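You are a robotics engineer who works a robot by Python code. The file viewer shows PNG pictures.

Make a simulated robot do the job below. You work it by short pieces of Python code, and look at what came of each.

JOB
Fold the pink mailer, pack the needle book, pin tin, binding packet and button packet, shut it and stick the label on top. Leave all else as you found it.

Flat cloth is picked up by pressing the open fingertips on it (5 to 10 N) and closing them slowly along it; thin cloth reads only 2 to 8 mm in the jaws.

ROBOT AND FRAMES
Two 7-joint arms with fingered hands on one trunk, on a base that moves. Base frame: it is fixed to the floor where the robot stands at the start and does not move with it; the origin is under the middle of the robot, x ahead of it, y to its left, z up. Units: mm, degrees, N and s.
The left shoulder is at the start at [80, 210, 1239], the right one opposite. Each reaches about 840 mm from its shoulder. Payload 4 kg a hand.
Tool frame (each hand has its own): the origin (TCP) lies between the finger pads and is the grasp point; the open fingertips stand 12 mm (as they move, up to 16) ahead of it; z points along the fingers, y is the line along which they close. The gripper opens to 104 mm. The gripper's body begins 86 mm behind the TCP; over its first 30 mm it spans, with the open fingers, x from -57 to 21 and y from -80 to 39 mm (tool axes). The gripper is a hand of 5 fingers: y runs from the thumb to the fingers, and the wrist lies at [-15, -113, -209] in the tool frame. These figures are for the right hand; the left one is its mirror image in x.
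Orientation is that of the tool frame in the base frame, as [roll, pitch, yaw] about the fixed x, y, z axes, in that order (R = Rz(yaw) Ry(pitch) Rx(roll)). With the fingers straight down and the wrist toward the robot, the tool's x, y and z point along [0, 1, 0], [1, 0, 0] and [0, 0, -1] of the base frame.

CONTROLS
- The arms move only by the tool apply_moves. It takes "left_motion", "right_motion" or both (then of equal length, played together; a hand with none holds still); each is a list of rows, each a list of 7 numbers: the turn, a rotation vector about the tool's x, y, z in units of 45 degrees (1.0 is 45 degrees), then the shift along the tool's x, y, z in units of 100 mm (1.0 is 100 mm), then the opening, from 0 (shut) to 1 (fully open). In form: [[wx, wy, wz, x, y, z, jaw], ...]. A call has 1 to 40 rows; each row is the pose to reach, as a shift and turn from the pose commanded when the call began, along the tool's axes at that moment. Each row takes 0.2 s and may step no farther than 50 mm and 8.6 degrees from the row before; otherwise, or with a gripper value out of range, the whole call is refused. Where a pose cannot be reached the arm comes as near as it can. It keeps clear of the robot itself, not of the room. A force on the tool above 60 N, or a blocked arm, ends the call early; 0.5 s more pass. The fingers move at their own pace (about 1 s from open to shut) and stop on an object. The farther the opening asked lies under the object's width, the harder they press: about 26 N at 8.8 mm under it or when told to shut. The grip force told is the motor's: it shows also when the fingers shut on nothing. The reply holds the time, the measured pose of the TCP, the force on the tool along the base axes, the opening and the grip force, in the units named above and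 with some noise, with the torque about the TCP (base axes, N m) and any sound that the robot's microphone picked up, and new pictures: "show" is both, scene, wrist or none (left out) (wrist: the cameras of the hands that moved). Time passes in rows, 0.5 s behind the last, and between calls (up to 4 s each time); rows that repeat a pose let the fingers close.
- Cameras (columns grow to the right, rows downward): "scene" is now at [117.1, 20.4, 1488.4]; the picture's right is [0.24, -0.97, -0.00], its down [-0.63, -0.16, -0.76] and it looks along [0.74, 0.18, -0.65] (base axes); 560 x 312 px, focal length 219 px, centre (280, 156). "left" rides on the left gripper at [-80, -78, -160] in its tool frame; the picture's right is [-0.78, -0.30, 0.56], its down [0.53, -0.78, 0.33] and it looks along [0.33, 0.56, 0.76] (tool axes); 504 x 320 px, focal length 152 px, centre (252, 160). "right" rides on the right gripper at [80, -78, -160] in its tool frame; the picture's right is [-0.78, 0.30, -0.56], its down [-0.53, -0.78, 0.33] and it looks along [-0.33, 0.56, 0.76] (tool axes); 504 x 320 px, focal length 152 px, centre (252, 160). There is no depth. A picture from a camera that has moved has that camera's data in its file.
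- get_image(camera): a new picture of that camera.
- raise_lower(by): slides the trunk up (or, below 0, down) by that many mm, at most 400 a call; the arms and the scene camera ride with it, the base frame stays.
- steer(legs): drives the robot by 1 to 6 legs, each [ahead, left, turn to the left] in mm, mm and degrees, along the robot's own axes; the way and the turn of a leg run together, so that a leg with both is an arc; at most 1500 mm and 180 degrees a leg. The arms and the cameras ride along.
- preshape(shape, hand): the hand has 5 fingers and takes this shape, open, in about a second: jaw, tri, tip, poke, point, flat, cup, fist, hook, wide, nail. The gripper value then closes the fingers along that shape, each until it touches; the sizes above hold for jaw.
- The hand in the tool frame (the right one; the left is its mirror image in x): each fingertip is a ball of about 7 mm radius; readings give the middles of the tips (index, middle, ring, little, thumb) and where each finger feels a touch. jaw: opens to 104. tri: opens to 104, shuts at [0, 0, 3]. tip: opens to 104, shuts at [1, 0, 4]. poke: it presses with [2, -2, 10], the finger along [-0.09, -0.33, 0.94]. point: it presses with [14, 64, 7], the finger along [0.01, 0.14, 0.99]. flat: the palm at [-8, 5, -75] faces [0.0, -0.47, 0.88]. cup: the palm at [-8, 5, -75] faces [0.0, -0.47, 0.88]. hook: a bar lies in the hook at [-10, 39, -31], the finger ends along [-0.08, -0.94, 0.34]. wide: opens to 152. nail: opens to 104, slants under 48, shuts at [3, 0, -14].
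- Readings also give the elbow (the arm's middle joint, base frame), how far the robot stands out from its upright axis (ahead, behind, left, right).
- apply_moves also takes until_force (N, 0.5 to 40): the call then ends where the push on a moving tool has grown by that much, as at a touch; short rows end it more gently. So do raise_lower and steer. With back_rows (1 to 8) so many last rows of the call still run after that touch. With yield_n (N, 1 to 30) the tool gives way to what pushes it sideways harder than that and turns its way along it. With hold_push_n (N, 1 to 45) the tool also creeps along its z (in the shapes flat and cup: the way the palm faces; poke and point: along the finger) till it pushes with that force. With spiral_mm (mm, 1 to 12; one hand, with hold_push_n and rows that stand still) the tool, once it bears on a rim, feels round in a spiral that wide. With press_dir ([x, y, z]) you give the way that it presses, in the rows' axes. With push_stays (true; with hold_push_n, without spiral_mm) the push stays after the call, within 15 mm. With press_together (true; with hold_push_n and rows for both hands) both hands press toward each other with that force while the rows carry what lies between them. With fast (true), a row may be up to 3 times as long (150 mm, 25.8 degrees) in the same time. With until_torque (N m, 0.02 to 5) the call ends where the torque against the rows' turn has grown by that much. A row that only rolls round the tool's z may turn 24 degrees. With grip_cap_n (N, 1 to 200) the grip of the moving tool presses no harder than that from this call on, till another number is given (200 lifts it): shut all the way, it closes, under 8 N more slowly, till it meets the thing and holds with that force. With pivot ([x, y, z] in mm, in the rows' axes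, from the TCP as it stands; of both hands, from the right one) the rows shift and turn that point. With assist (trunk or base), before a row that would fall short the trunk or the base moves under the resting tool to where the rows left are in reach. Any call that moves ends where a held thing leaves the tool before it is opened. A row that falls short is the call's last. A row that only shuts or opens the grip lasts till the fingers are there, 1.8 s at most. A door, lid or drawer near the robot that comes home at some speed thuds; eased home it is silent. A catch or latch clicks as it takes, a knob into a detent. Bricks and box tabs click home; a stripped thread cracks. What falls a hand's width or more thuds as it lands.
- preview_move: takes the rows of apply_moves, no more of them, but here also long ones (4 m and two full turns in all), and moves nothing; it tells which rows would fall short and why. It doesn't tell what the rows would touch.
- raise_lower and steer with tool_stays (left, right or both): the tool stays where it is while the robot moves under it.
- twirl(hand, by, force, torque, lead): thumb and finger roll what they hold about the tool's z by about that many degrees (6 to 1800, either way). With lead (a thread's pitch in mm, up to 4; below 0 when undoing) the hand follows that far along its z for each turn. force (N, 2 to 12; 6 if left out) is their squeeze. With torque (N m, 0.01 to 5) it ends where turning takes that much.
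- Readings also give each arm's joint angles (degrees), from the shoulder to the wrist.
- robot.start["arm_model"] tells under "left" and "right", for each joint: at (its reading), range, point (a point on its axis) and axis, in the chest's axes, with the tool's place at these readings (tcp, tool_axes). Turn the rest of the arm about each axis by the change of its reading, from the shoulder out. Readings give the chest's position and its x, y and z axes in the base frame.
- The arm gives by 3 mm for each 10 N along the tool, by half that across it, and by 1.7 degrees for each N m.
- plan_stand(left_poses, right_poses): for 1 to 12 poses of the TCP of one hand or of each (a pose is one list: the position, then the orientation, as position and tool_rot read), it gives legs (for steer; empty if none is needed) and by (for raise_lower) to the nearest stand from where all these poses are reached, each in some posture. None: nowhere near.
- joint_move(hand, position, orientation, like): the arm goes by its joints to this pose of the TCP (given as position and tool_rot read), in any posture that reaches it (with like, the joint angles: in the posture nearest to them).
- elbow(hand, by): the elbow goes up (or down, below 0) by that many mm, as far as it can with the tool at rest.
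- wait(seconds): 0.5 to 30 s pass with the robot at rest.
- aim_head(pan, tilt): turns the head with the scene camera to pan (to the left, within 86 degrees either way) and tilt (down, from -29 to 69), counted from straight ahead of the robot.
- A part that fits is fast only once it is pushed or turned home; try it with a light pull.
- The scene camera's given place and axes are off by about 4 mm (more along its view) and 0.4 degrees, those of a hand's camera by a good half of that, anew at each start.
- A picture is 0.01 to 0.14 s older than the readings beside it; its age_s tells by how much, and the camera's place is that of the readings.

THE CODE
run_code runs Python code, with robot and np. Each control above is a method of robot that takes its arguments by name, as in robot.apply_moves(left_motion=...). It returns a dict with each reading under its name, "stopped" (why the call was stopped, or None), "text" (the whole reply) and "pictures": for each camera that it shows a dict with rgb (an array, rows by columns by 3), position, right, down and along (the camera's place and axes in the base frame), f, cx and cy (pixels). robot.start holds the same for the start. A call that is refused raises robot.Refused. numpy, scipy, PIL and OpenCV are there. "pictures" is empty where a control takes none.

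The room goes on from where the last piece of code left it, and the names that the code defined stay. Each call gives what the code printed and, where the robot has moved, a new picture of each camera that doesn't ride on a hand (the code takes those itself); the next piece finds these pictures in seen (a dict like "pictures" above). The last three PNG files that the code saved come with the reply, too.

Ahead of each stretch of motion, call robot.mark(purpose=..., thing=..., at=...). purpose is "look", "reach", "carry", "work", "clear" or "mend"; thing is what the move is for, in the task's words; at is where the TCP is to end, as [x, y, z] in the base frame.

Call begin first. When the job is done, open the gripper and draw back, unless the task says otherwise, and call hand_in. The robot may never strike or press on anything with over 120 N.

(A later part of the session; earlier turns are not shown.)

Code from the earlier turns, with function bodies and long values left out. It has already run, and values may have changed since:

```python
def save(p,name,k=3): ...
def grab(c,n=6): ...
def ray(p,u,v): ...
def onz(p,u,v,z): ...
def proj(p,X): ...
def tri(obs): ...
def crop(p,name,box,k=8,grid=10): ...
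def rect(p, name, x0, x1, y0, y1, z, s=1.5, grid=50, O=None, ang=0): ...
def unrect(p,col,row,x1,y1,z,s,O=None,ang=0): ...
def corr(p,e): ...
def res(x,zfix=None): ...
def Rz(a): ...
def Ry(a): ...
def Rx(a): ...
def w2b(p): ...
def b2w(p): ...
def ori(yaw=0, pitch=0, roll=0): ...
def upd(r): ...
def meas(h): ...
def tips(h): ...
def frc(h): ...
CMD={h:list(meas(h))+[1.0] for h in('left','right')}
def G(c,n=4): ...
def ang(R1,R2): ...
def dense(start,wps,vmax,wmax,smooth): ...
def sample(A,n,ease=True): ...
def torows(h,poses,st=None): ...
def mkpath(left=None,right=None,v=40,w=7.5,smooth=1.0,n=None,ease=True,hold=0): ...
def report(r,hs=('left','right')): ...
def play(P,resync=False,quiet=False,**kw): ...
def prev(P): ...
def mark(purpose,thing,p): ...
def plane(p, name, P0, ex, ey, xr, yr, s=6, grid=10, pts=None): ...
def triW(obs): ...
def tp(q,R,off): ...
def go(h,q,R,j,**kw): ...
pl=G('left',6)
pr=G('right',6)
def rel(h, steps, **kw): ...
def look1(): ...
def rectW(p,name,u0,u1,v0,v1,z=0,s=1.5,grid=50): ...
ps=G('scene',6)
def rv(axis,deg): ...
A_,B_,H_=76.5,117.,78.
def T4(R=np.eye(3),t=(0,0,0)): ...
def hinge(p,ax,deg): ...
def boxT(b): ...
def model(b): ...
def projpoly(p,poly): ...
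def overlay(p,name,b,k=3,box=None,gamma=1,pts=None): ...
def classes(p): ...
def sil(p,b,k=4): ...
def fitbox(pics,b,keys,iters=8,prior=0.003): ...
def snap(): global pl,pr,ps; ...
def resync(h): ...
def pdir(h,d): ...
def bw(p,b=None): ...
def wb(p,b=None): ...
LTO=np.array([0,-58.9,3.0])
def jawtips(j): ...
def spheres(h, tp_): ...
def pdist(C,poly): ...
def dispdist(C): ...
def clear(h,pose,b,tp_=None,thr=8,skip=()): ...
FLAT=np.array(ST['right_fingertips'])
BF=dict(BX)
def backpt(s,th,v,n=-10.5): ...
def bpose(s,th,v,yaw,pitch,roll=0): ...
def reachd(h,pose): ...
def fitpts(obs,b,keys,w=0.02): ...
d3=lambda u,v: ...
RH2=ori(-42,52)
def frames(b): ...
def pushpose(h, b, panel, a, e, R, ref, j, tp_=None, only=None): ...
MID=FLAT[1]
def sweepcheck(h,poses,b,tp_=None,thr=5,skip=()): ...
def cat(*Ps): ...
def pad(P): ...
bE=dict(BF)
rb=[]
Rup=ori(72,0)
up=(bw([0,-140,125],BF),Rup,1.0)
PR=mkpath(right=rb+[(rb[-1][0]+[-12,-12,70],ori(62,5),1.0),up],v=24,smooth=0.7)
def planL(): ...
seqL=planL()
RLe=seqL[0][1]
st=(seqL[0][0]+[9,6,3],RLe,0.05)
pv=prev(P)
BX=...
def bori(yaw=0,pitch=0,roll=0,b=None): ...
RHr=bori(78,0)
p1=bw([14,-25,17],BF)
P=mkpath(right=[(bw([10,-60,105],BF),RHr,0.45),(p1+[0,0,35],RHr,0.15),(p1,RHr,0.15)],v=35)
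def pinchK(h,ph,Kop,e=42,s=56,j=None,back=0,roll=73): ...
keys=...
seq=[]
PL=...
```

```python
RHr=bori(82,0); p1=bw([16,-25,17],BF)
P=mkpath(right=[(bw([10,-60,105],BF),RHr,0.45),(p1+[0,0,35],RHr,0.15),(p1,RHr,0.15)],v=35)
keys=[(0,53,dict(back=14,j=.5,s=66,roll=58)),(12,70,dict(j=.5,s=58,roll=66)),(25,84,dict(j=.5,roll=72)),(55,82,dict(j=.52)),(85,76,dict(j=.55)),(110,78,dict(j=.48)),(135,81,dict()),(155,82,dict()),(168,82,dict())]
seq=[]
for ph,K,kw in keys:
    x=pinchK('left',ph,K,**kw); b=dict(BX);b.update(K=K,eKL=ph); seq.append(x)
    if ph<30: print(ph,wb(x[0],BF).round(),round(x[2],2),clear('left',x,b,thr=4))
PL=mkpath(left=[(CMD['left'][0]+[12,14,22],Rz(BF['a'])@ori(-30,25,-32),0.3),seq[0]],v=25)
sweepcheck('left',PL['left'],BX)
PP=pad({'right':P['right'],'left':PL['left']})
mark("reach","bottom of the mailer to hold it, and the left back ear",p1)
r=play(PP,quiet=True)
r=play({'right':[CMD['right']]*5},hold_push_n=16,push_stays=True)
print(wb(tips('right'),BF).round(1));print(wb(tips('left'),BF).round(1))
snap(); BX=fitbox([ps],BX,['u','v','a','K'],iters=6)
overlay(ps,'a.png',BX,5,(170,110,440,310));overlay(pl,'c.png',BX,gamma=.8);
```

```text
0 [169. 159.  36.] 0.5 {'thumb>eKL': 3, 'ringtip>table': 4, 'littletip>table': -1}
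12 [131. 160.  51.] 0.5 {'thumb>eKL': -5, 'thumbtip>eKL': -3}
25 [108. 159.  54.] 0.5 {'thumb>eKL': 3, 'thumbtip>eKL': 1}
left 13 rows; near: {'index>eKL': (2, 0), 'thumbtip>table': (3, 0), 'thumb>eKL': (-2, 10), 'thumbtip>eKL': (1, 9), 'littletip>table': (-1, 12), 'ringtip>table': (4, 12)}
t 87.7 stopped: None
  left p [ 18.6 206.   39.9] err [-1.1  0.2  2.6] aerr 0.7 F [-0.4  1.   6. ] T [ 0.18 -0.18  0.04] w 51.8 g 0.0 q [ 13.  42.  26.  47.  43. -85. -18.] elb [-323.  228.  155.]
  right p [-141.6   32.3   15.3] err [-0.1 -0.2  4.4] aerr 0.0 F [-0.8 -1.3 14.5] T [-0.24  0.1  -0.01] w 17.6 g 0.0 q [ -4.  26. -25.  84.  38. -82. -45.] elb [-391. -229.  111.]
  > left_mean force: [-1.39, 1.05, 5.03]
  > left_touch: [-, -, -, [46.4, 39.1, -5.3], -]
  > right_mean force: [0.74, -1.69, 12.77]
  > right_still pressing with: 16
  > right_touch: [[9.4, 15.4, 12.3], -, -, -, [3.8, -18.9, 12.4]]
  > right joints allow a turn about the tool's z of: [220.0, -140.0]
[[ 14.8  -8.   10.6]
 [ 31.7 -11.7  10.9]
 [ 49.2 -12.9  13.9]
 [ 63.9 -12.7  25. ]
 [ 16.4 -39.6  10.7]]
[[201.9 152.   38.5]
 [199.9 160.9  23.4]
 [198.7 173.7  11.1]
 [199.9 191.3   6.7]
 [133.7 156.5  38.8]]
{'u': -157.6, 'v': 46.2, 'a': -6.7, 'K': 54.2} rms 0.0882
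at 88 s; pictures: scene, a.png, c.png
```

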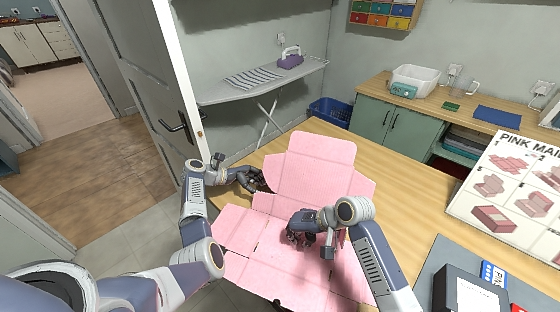

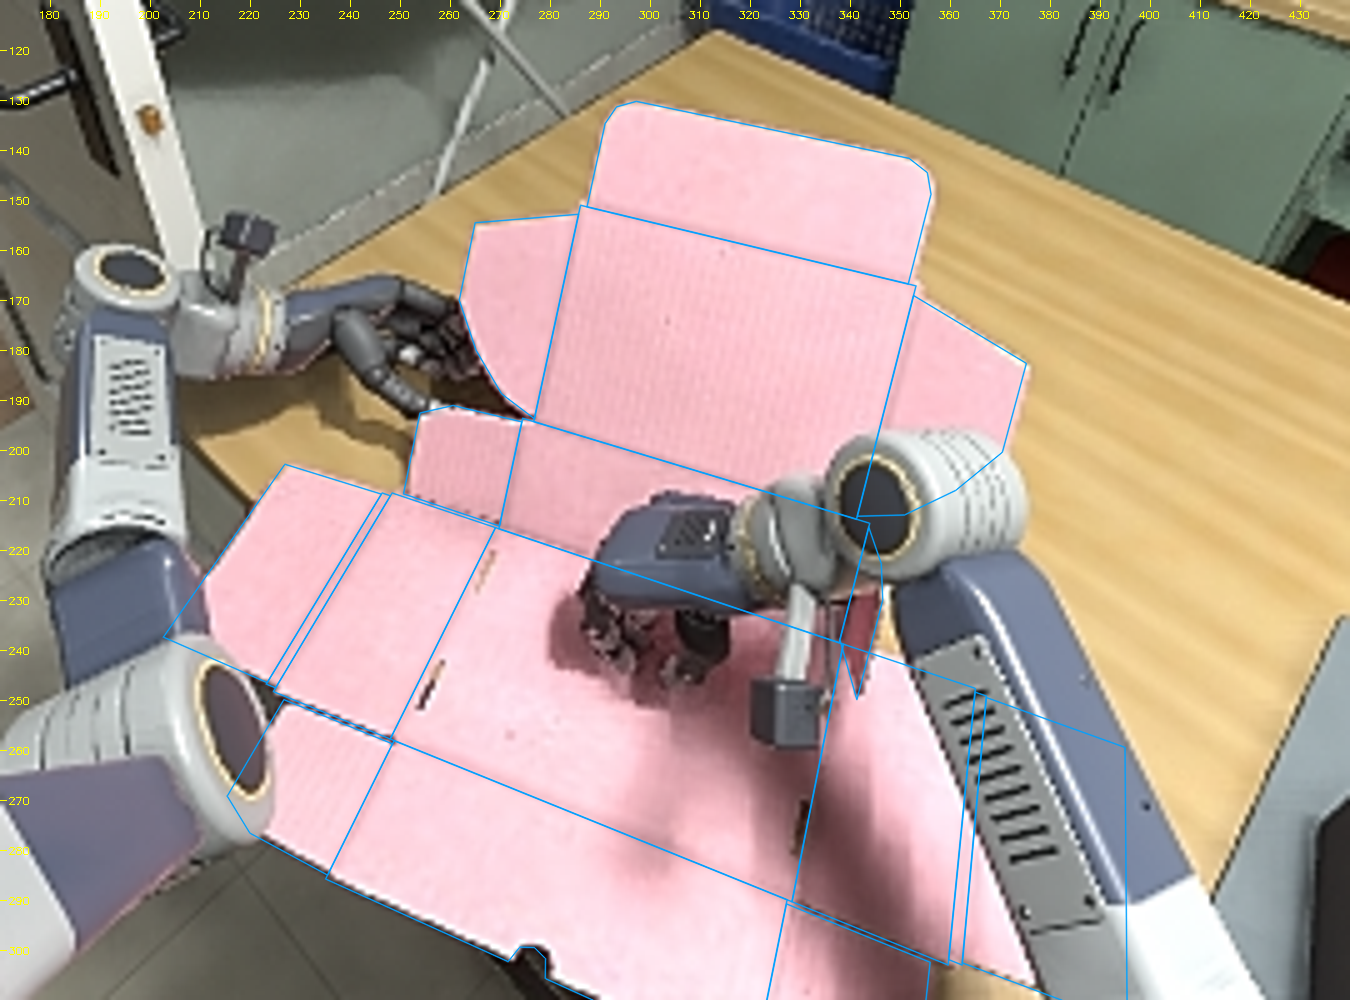

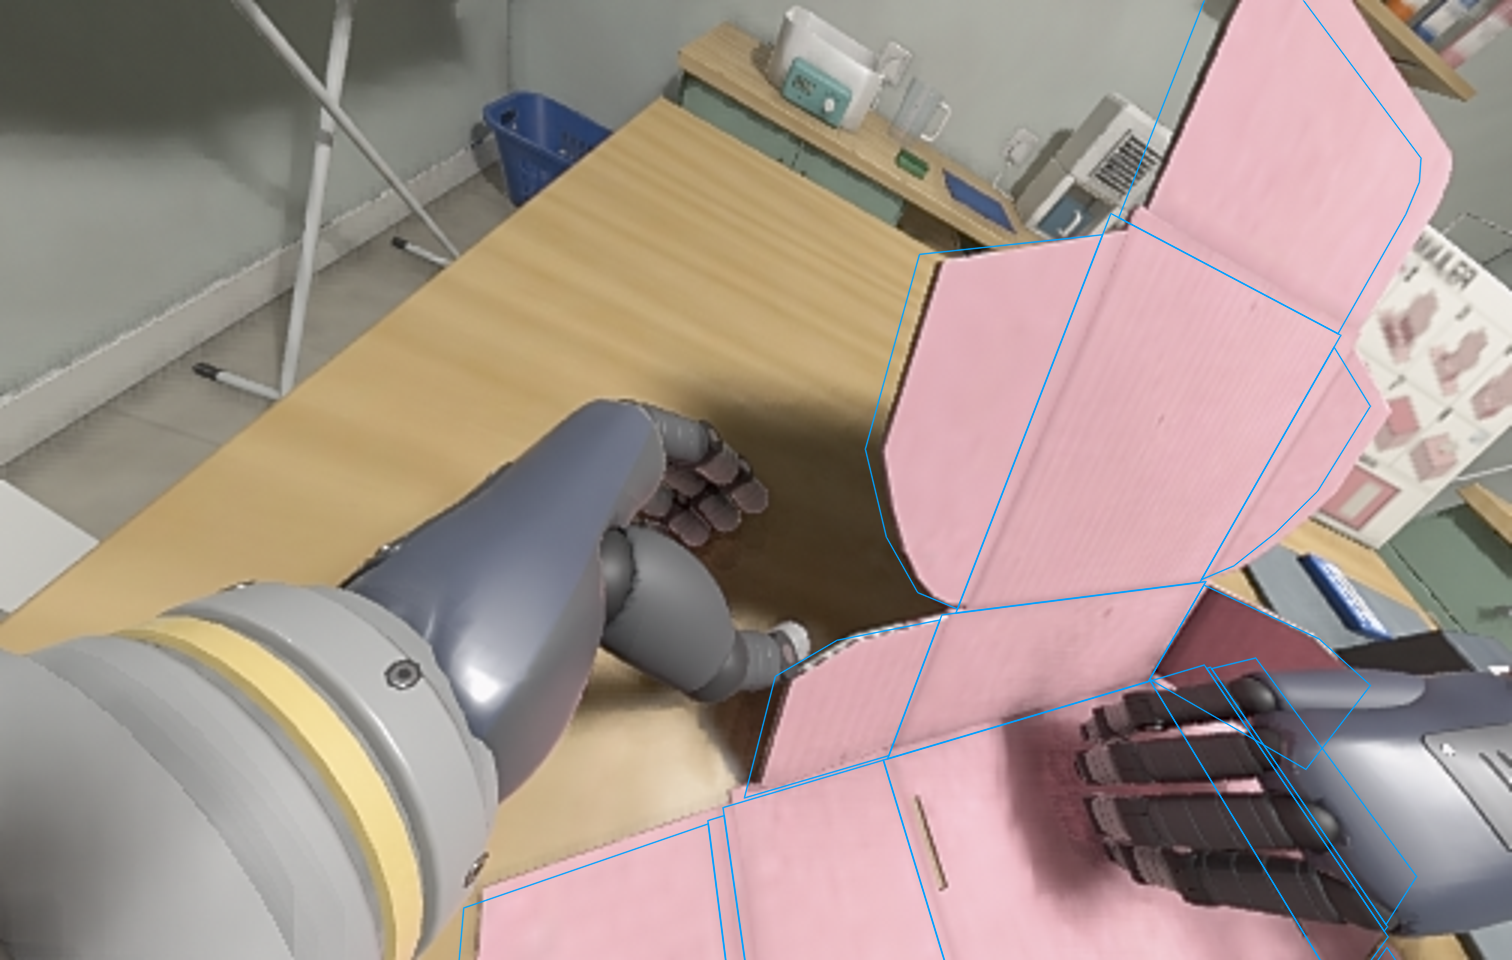

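```python
bl=fitbox([pl],BX,['u','v','a','K'],iters=8)
b2=fitbox([ps,pl],BX,['u','v','a','K'],iters=8)
BF.update(u=(bl['u']+b2['u'])/2,v=(bl['v']+b2['v'])/2,a=b2['a']); BX.update(u=BF['u'],v=BF['v'],a=BF['a'])
keys=[(8,66,dict(j=.5,s=58,roll=64,back=4)),(25,84,dict(j=.5,roll=72)),(55,82,dict(j=.52)),(85,76,dict(j=.55)),(110,78,dict(j=.48)),(135,81,dict()),(155,82,dict()),(168,82,dict())]
seq=[pinchK('left',ph,K,**kw) for ph,K,kw in keys]
for (ph,K,kw),x in zip(keys,seq):
    b=dict(BX);b.update(K=K,eKL=ph); print(ph,wb(x[0],BF).round(),round(x[2],2),clear('left',x,b,thr=4))
P=mkpath(left=[(CMD['left'][0]+[-4,-3,9],CMD['left'][1],.5)]+seq,v=14,w=5,smooth=.6,hold=3)
pv=prev(P)
if 'every row is in reach' in pv['text']:
    mark("work","left back ear of the mailer, fold in",P['left'][-1][0])
    r=play(P,grip_cap_n=8); print(wb(tips('left'),BF).round(1))
    snap(); b=dict(BX);b.update(K=80,eKL=165)
    b=fitbox([ps],b,['u','v','a','K'],iters=8)
    overlay(ps,'a.png',b,5,(170,110,440,310));overlay(pl,'c.png',b,gamma=.8)
```

```text
{'u': -157.0, 'v': 43.8, 'a': -7.4, 'K': 56.0} rms 0.0661
{'u': -156.6, 'v': 44.0, 'a': -7.2, 'K': 56.2} rms 0.0797
8 [141. 160.  47.] 0.5 {'thumb>eKL': -3, 'thumbtip>eKL': 0}
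25 [108. 159.  54.] 0.5 {'thumb>eKL': 3, 'thumbtip>eKL': 0}
55 [ 91. 150.  57.] 0.52 {'thumbtip>eKL': 0}
85 [ 86. 131.  61.] 0.55 {'thumbtip>eKL': 0}
110 [ 78. 112.  61.] 0.48 {'thumbtip>eKL': 0}
135 [73. 95. 59.] 0.32 {'indextip>back': 2, 'middletip>back': 3, 'thumbtip>eKL': 1}
155 [77. 84. 58.] 0.22 {'indextip>back': 2, 'middletip>back': 3, 'thumbtip>eKL': 1}
168 [81. 78. 57.] 0.14 {'indextip>back': 2, 'middletip>back': 3, 'thumbtip>eKL': 0}
16 rows: every row is in reach
left fingertips at the last pose, as now bent (base frame): [[672.0, 513.0, 908.0], [669.0, 515.0, 892.0], [662.0, 521.0, 877.0], [654.0, 534.0, 867.0], [616.0, 475.0, 909.0]]
t 92.2 stopped: None
  left p [-68.9 109.7  58. ] err [-2.  -1.8 -0.8] aerr 0.5 F [ 0.2 -0.1  0.6] T [-0.04 -0.01  0.01] w 22.2 g 8.1 q [ -2.  22.  33.  70.  61. -89.  -6.] elb [-411.  180.  106.]
  right p [-140.5   33.    16.7] err [1.1 0.5 5.8] aerr 0.1 F [ 0.   0.8 17.4] T [-0.3   0.14  0.01] w 16.4 g 0.0 q [ -4.  26. -25.  84.  38. -82. -45.] elb [-386. -227.  112.]
  > left_mean force: [0.22, 0.59, 0.12]
  > left_touch: [[-7.5, 9.4, 2.4], -, -, -, [-0.6, -5.3, 3.3]]
  > right_mean force: [-1.14, 1.5, 15.63]
  > right_still pressing with: 16
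  > right_touch: [-, -, -, -, [3.5, -21.2, 12.5]]
  > left joints allow a turn about the tool's z of: [70.0, -80.0]
[[ 95.2  71.3  59.6]
 [ 93.9  76.7  43.2]
 [ 90.   85.4  28.1]
 [ 90.8 100.4  18.7]
 [ 67.8  75.   58.2]]
{'u': -158.6, 'v': 44.6, 'a': -6.5, 'K': 79.0} rms 0.0828
at 93 s; pictures: scene, a.png, c.png
```

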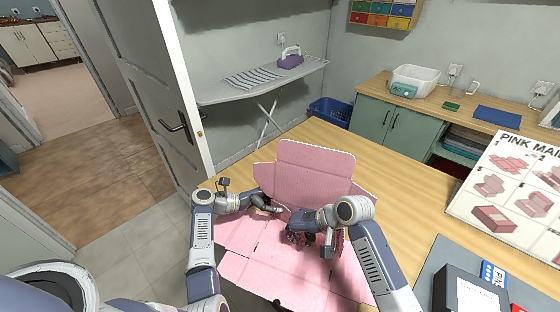

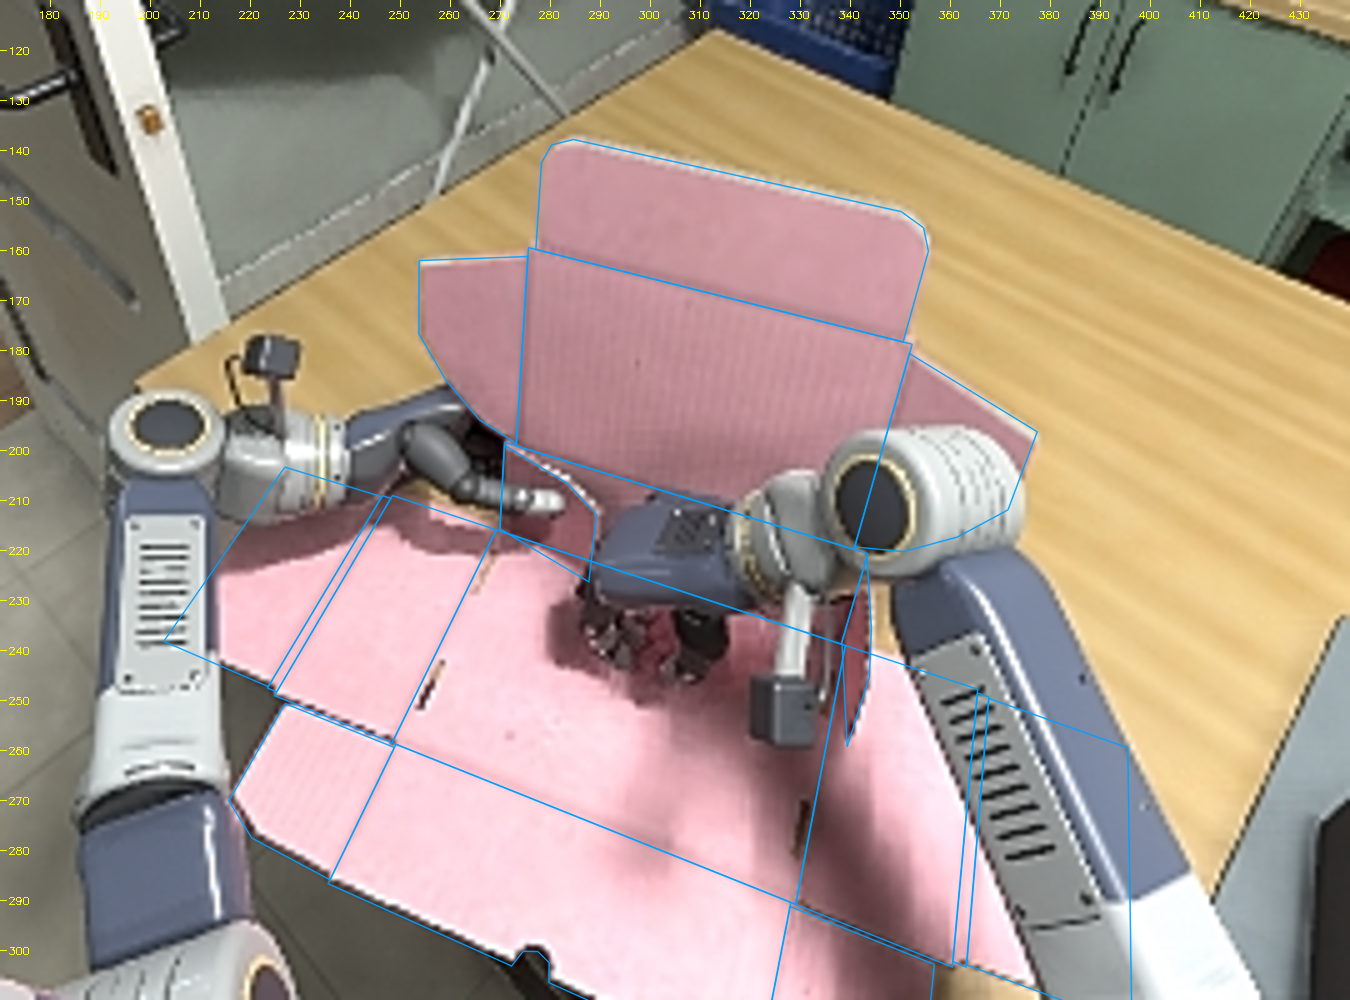

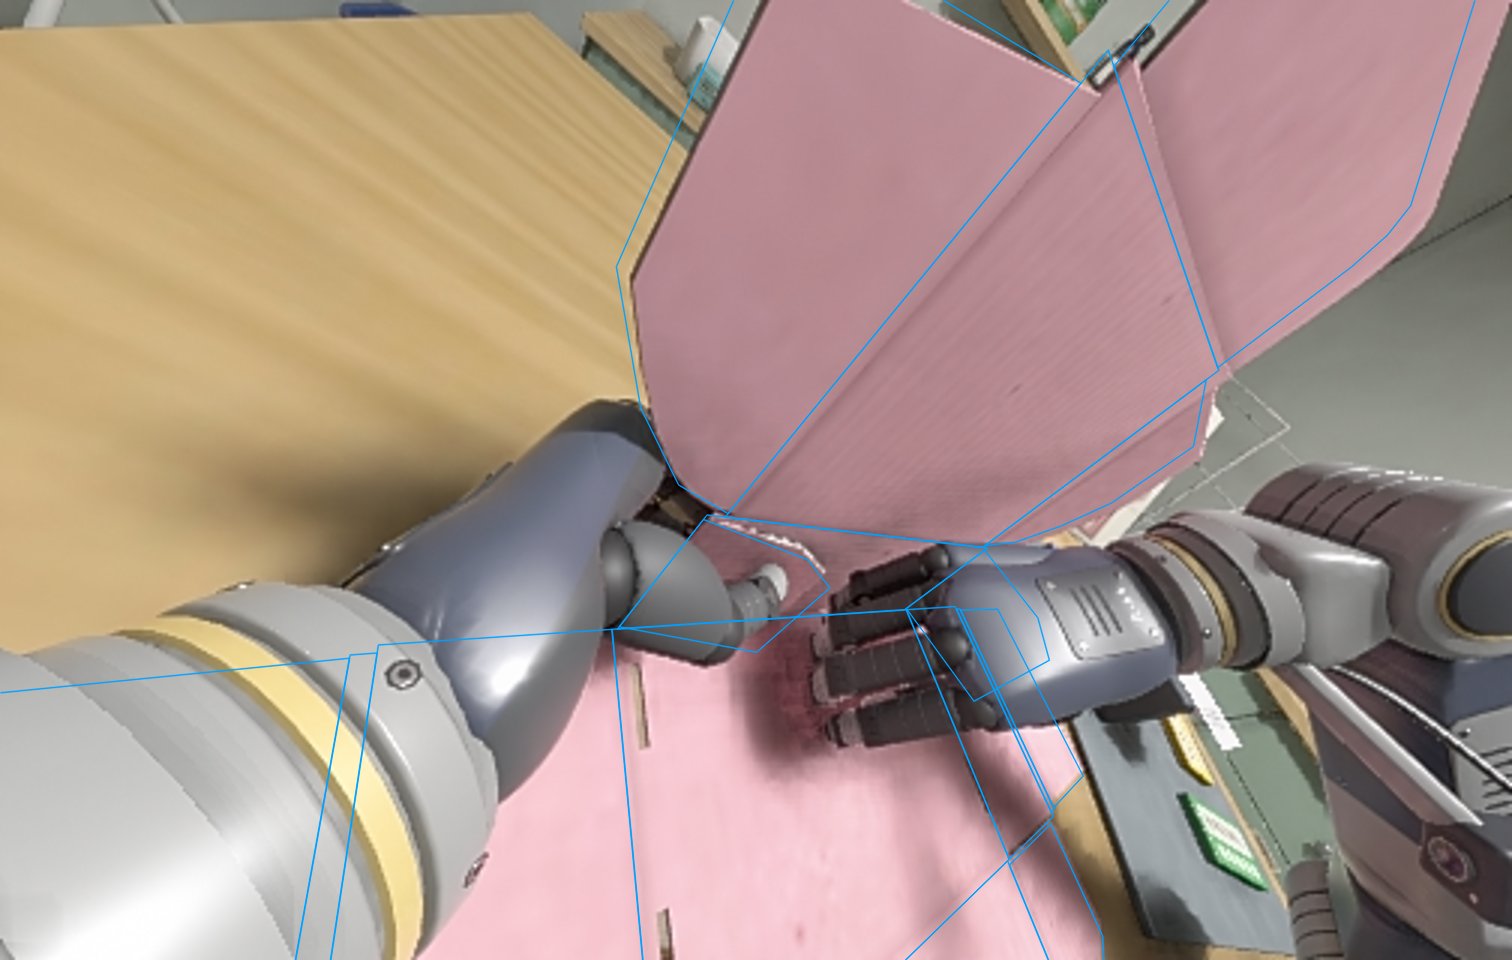

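```python
BF.update(u=-157.7,v=44.5,a=-6.7); BX.update(u=BF['u'],v=BF['v'],a=BF['a'],K=75,eKL=95,eKR=80)
def fwpose(th,rho,n,yaw,pitch,v=72):
    t=np.radians(th); q=bw([-A_-rho*np.cos(t)+n*np.sin(t),v,rho*np.sin(t)+n*np.cos(t)],BF)
    R=bori(yaw,pitch); return (tp(q,R,LTO),R,1.0)
out=[pinchK('left',140,81,j=.33),pinchK('left',110,80,j=.5),pinchK('left',80,78,j=.56)]
x=out[-1]; out.append((x[0]+Rz(BF['a'])@np.array([-12,50,10.]),x[1],0.62))
f0=fwpose(0,54,-36,-28,66)
out+= [(bw([-60,215,105],BF),bori(-25,35,-32),0.85),(bw([-175,120,85],BF),bori(-28,62,-4),1.0),fwpose(0,104,-30,-28,66),f0]
P=mkpath(left=out,v=34,smooth=.8)
sweepcheck('left',P['left'][3:],BX,thr=8)
pv=prev(P)
```

```text
left 18 rows; near: {'thumb>front': (0, 17)}
21 rows: every row is in reach
left fingertips at the last pose, as now bent (base frame): [[503.0, 366.0, 880.0], [501.0, 383.0, 881.0], [495.0, 399.0, 881.0], [483.0, 412.0, 887.0], [491.0, 370.0, 861.0]]
at 93 s; pictures: scene
```

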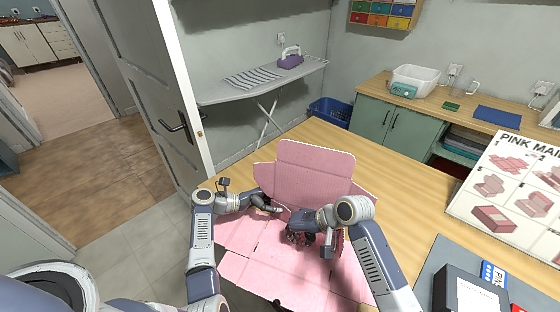

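```python
out[-1]=fwpose(0,56,-40,-28,66)
P=mkpath(left=out,v=32,smooth=.8)
mark("reach","under the front wall of the mailer",out[-1][0])
r=play(P); print(wb(tips('left'),BF).round(1))
snap(); b=fitbox([ps],BX,['u','v','a','K'],iters=8)
overlay(ps,'a.png',b,5,(170,110,440,312));overlay(pl,'b.png',b,gamma=.8);overlay(pr,'c.png',b,gamma=.8);
```

```text
t 98.3 stopped: None
  left p [-266.3  119.1   15.4] err [-2.8 -0.3 -1.1] aerr 0.5 F [ 0.6  0.4 -0.2] T [-0.01  0.02 -0.05] w 97.3 g 0.1 q [  18.  -33.   11.   89.  121.  -78. -129.] elb [-682.  134.  149.]
  right p [-141.9   32.6   15.8] err [-0.4  0.1  4.9] aerr 0.2 F [ 1.4  0.5 15.3] T [-0.25  0.12  0.  ] w 15.8 g 0.1 q [ -4.  26. -25.  84.  38. -82. -45.] elb [-385. -230.  112.]
  > right_still pressing with: 16
  > right_touch: [-, -, -, -, [3.7, -19.7, 12.0]]
  > left joints allow a turn about the tool's z of: [90.0, -10.0]
[[ -97.6   42.4   66.6]
 [ -86.    58.1   66.1]
 [ -80.    74.3   67.4]
 [ -90.4   96.8   73. ]
 [-138.2   71.9  -40.4]]
{'u': -157.5, 'v': 45.5, 'a': -6.7, 'K': 70.2} rms 0.0800
at 100 s; pictures: scene, a.png, b.png, c.png
```

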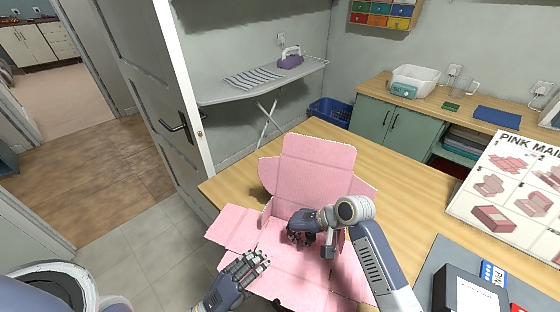

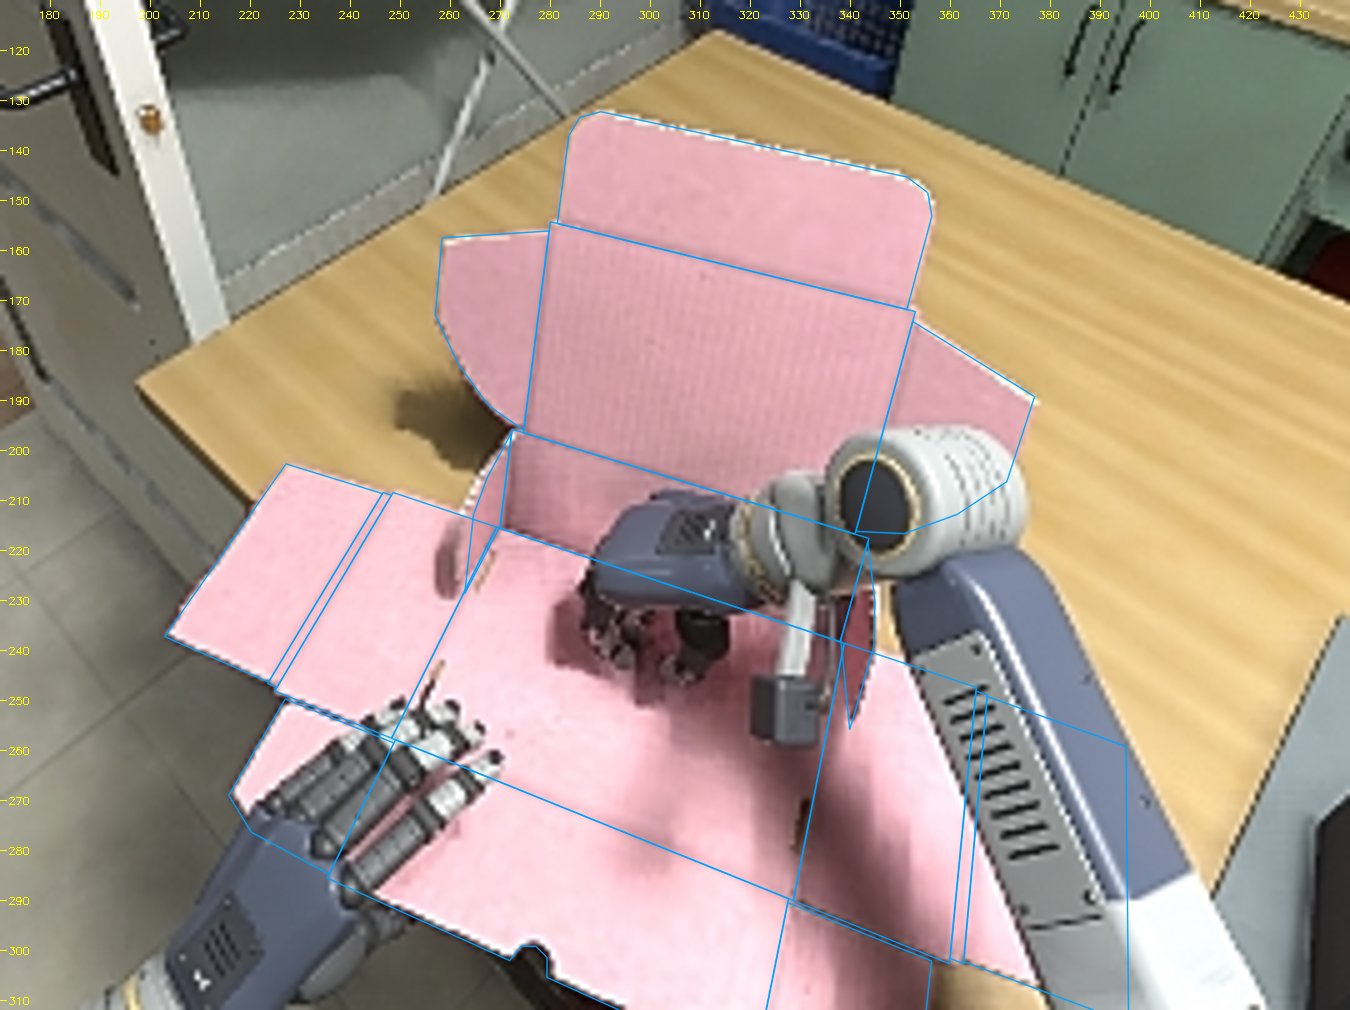

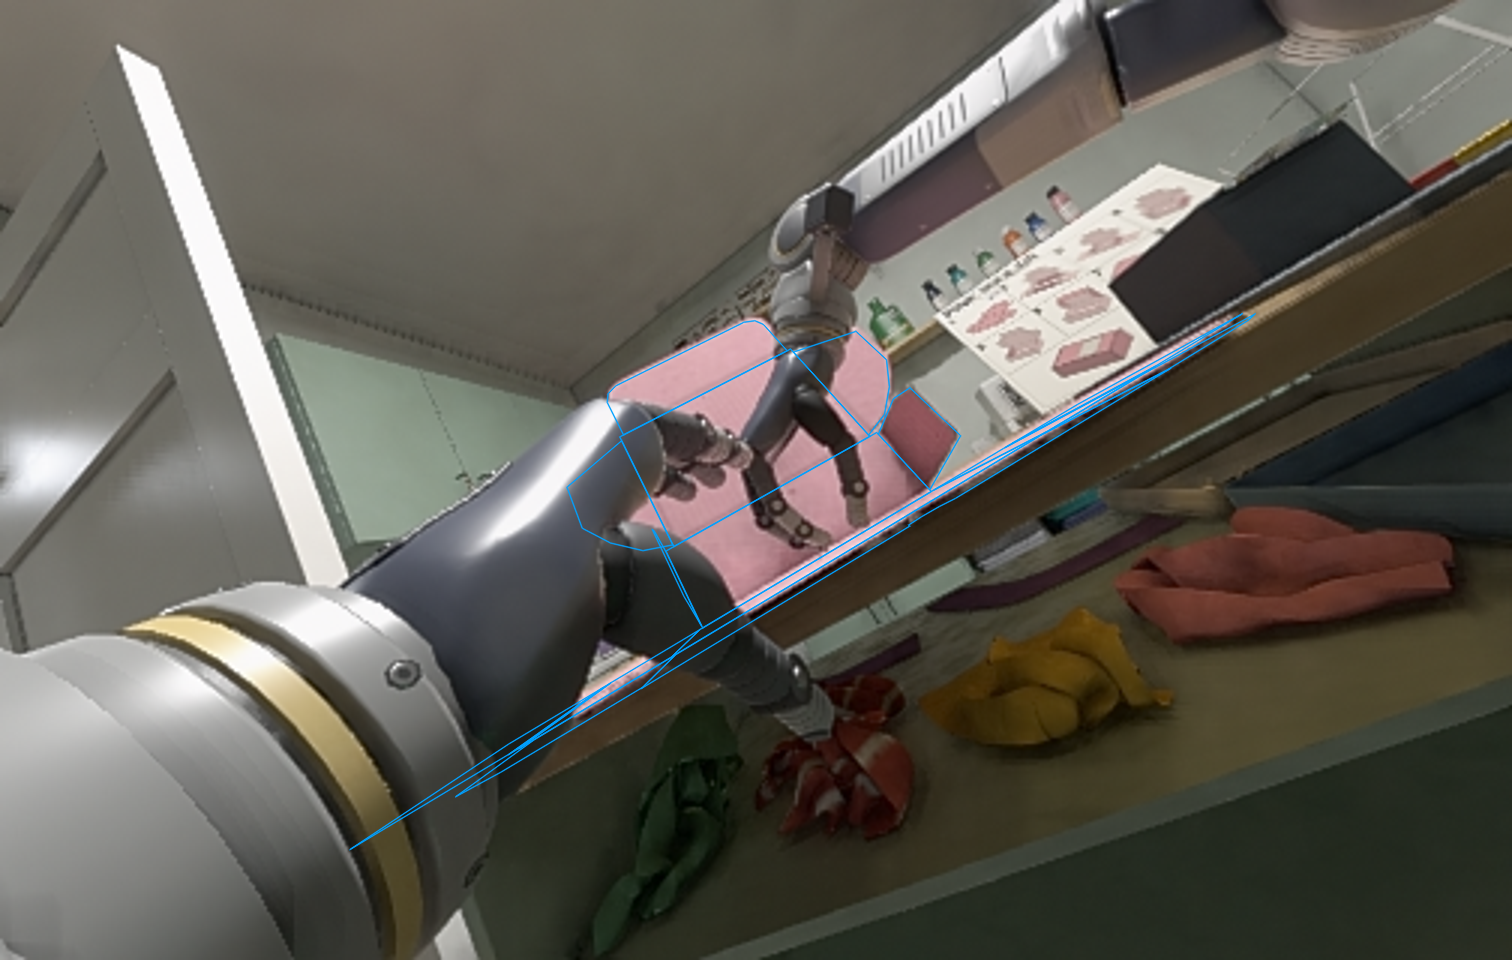

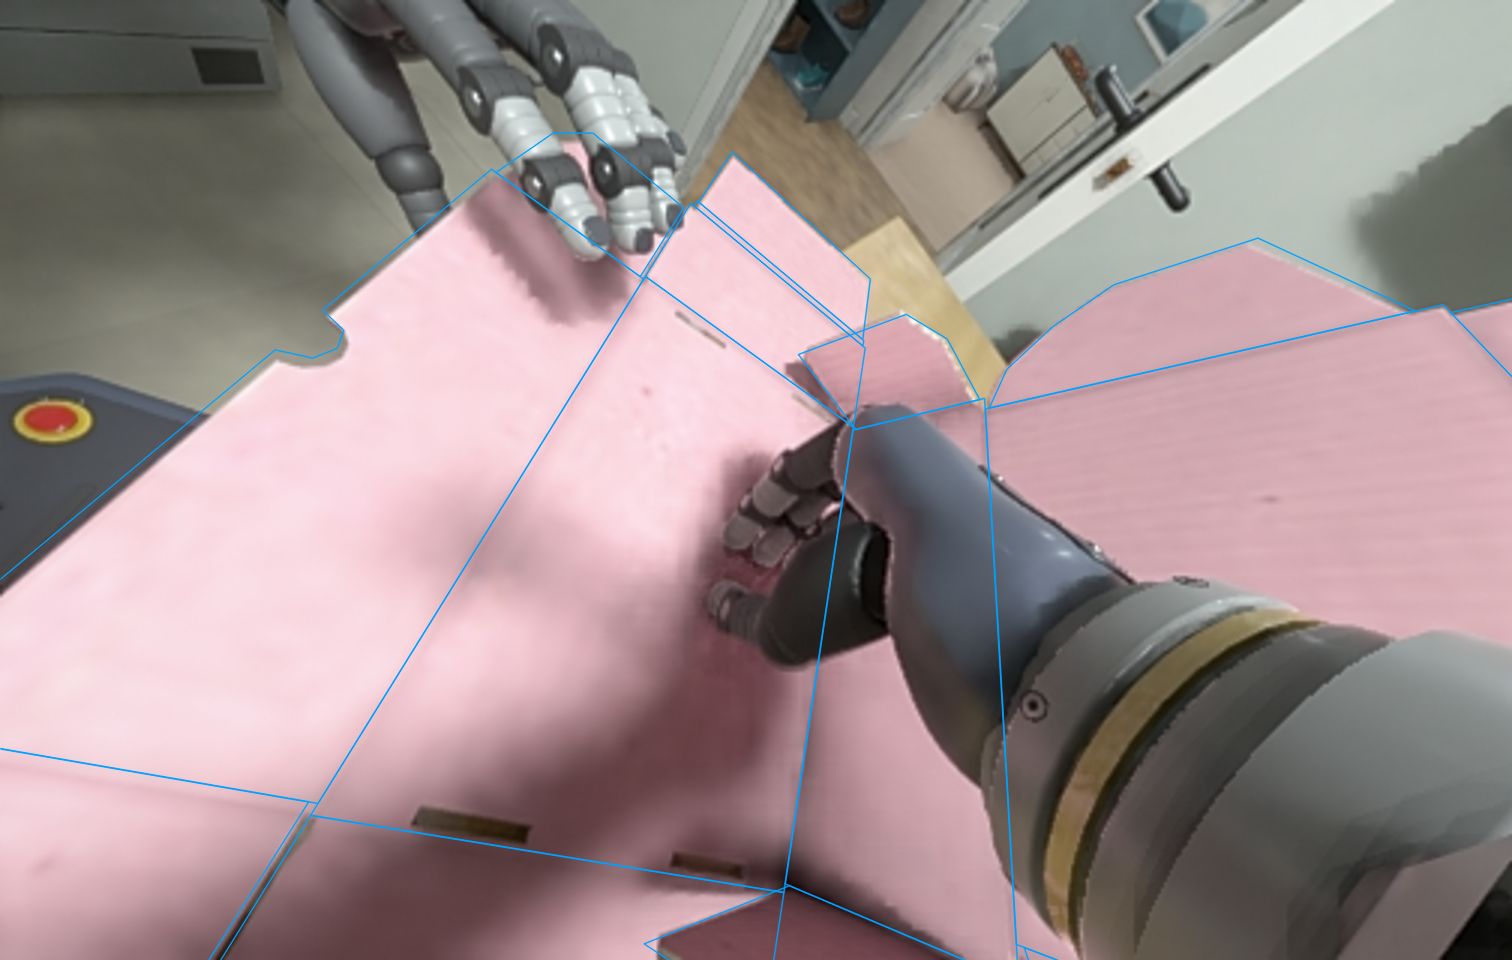

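```python
BX=b; BX['eKL']=92
seq=[]
for th,yaw,pit in[(8,-27,65),(25,-25,63),(45,-22,60),(70,-18,57),(95,-14,53),(120,-10,50),(145,-6,47),(163,-5,45)]:
    bb=dict(BX);bb['F']=th
    x=pushpose('left',bb,'front',78,57,bori(yaw,pit),LTO,1.0,only=('thumb',)); seq.append(x)
    print(th,wb(x[0]+x[1]@LTO,BF).round(),clear('left',x,bb,thr=6))
print(clear('right',list(meas('right'))+[.15],bb,thr=10))
P=mkpath(left=seq,v=15,w=5,smooth=.7,hold=3)
pv=prev(P)
if 'every row is in reach' in pv['text']:
    mark("work","front wall of the mailer, fold past upright",P['left'][-1][0])
    r=play(P); print(wb(tips('left'),BF).round(1))
    snap(); bb['F']=160
    overlay(ps,'a.png',bb,5,(170,110,440,312));overlay(pl,'b.png',bb,gamma=.8);overlay(pr,'c.png',bb,gamma=.8)
```

```text
8 [-137.   79.  -18.] {'thumb>front': 0}
25 [-135.   79.    9.] {'thumb>front': 0, 'thumbtip>front': 3}
45 [-124.   79.   33.] {'thumb>front': 0, 'thumbtip>front': 0}
70 [-104.   79.   50.] {'thumbtip>front': 0}
95 [-80.  79.  58.] {'thumbtip>front': 0}
120 [-56.  79.  54.] {'thumbtip>front': 0}
145 [-35.  79.  40.] {'thumbtip>front': 0}
163 [-25.  79.  25.] {'thumbtip>front': 0}
{'indextip>bottom': 3, 'middletip>bottom': 2, 'ringtip>bottom': 6, 'thumbtip>bottom': 1, 'index>front': 7, 'indextip>front': 7, 'thumb>front': 7, 'thumbtip>front': 6, 'indextip>table': 5, 'middletip>table': 5, 'ringtip>table': 9, 'thumbtip>table': 4}
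19 rows: every row is in reach
left fingertips at the last pose, as now bent (base frame): [[630.0, 472.0, 959.0], [622.0, 488.0, 958.0], [611.0, 502.0, 960.0], [590.0, 507.0, 973.0], [553.0, 435.0, 877.0]]
t 106.7 stopped: None
  left p [-143.9  121.6   77.8] err [-9.7  3.8  7.3] aerr 1.6 F [-8.7 -1.  25.2] T [0.17 1.45 0.09] w 97.6 g 0.1 q [ 20. -28. -15. 117.  56. -20. -64.] elb [-658.  142.  134.]
  right p [-142.    32.1   15.3] err [-0.5 -0.4  4.4] aerr 0.6 F [ 1.3  0.3 17.1] T [-0.28  0.05  0.06] w 17.2 g 0.1 q [ -4.  26. -25.  84.  38. -81. -46.] elb [-392. -228.  111.]
  > left_mean force: [-6.26, -6.55, 24.26]
  > left_touch: [-, -, -, -, [0.1, -62.7, 4.5]]
  > right_mean force: [1.02, 1.71, 15.36]
  > right_still pressing with: 16
  > right_touch: [[9.2, 15.5, 12.3], -, -, -, [2.7, -17.7, 11.9]]
  > left joints allow a turn about the tool's z of: [300.0, -10.0]
[[ 47.6  66.8 115.5]
 [ 51.5  85.9 113.9]
 [ 51.2 103.1 116. ]
 [ 36.3 119.3 128.6]
 [-40.3  82.1  34.6]]
at 107 s; pictures: scene, a.png, b.png, c.png
```

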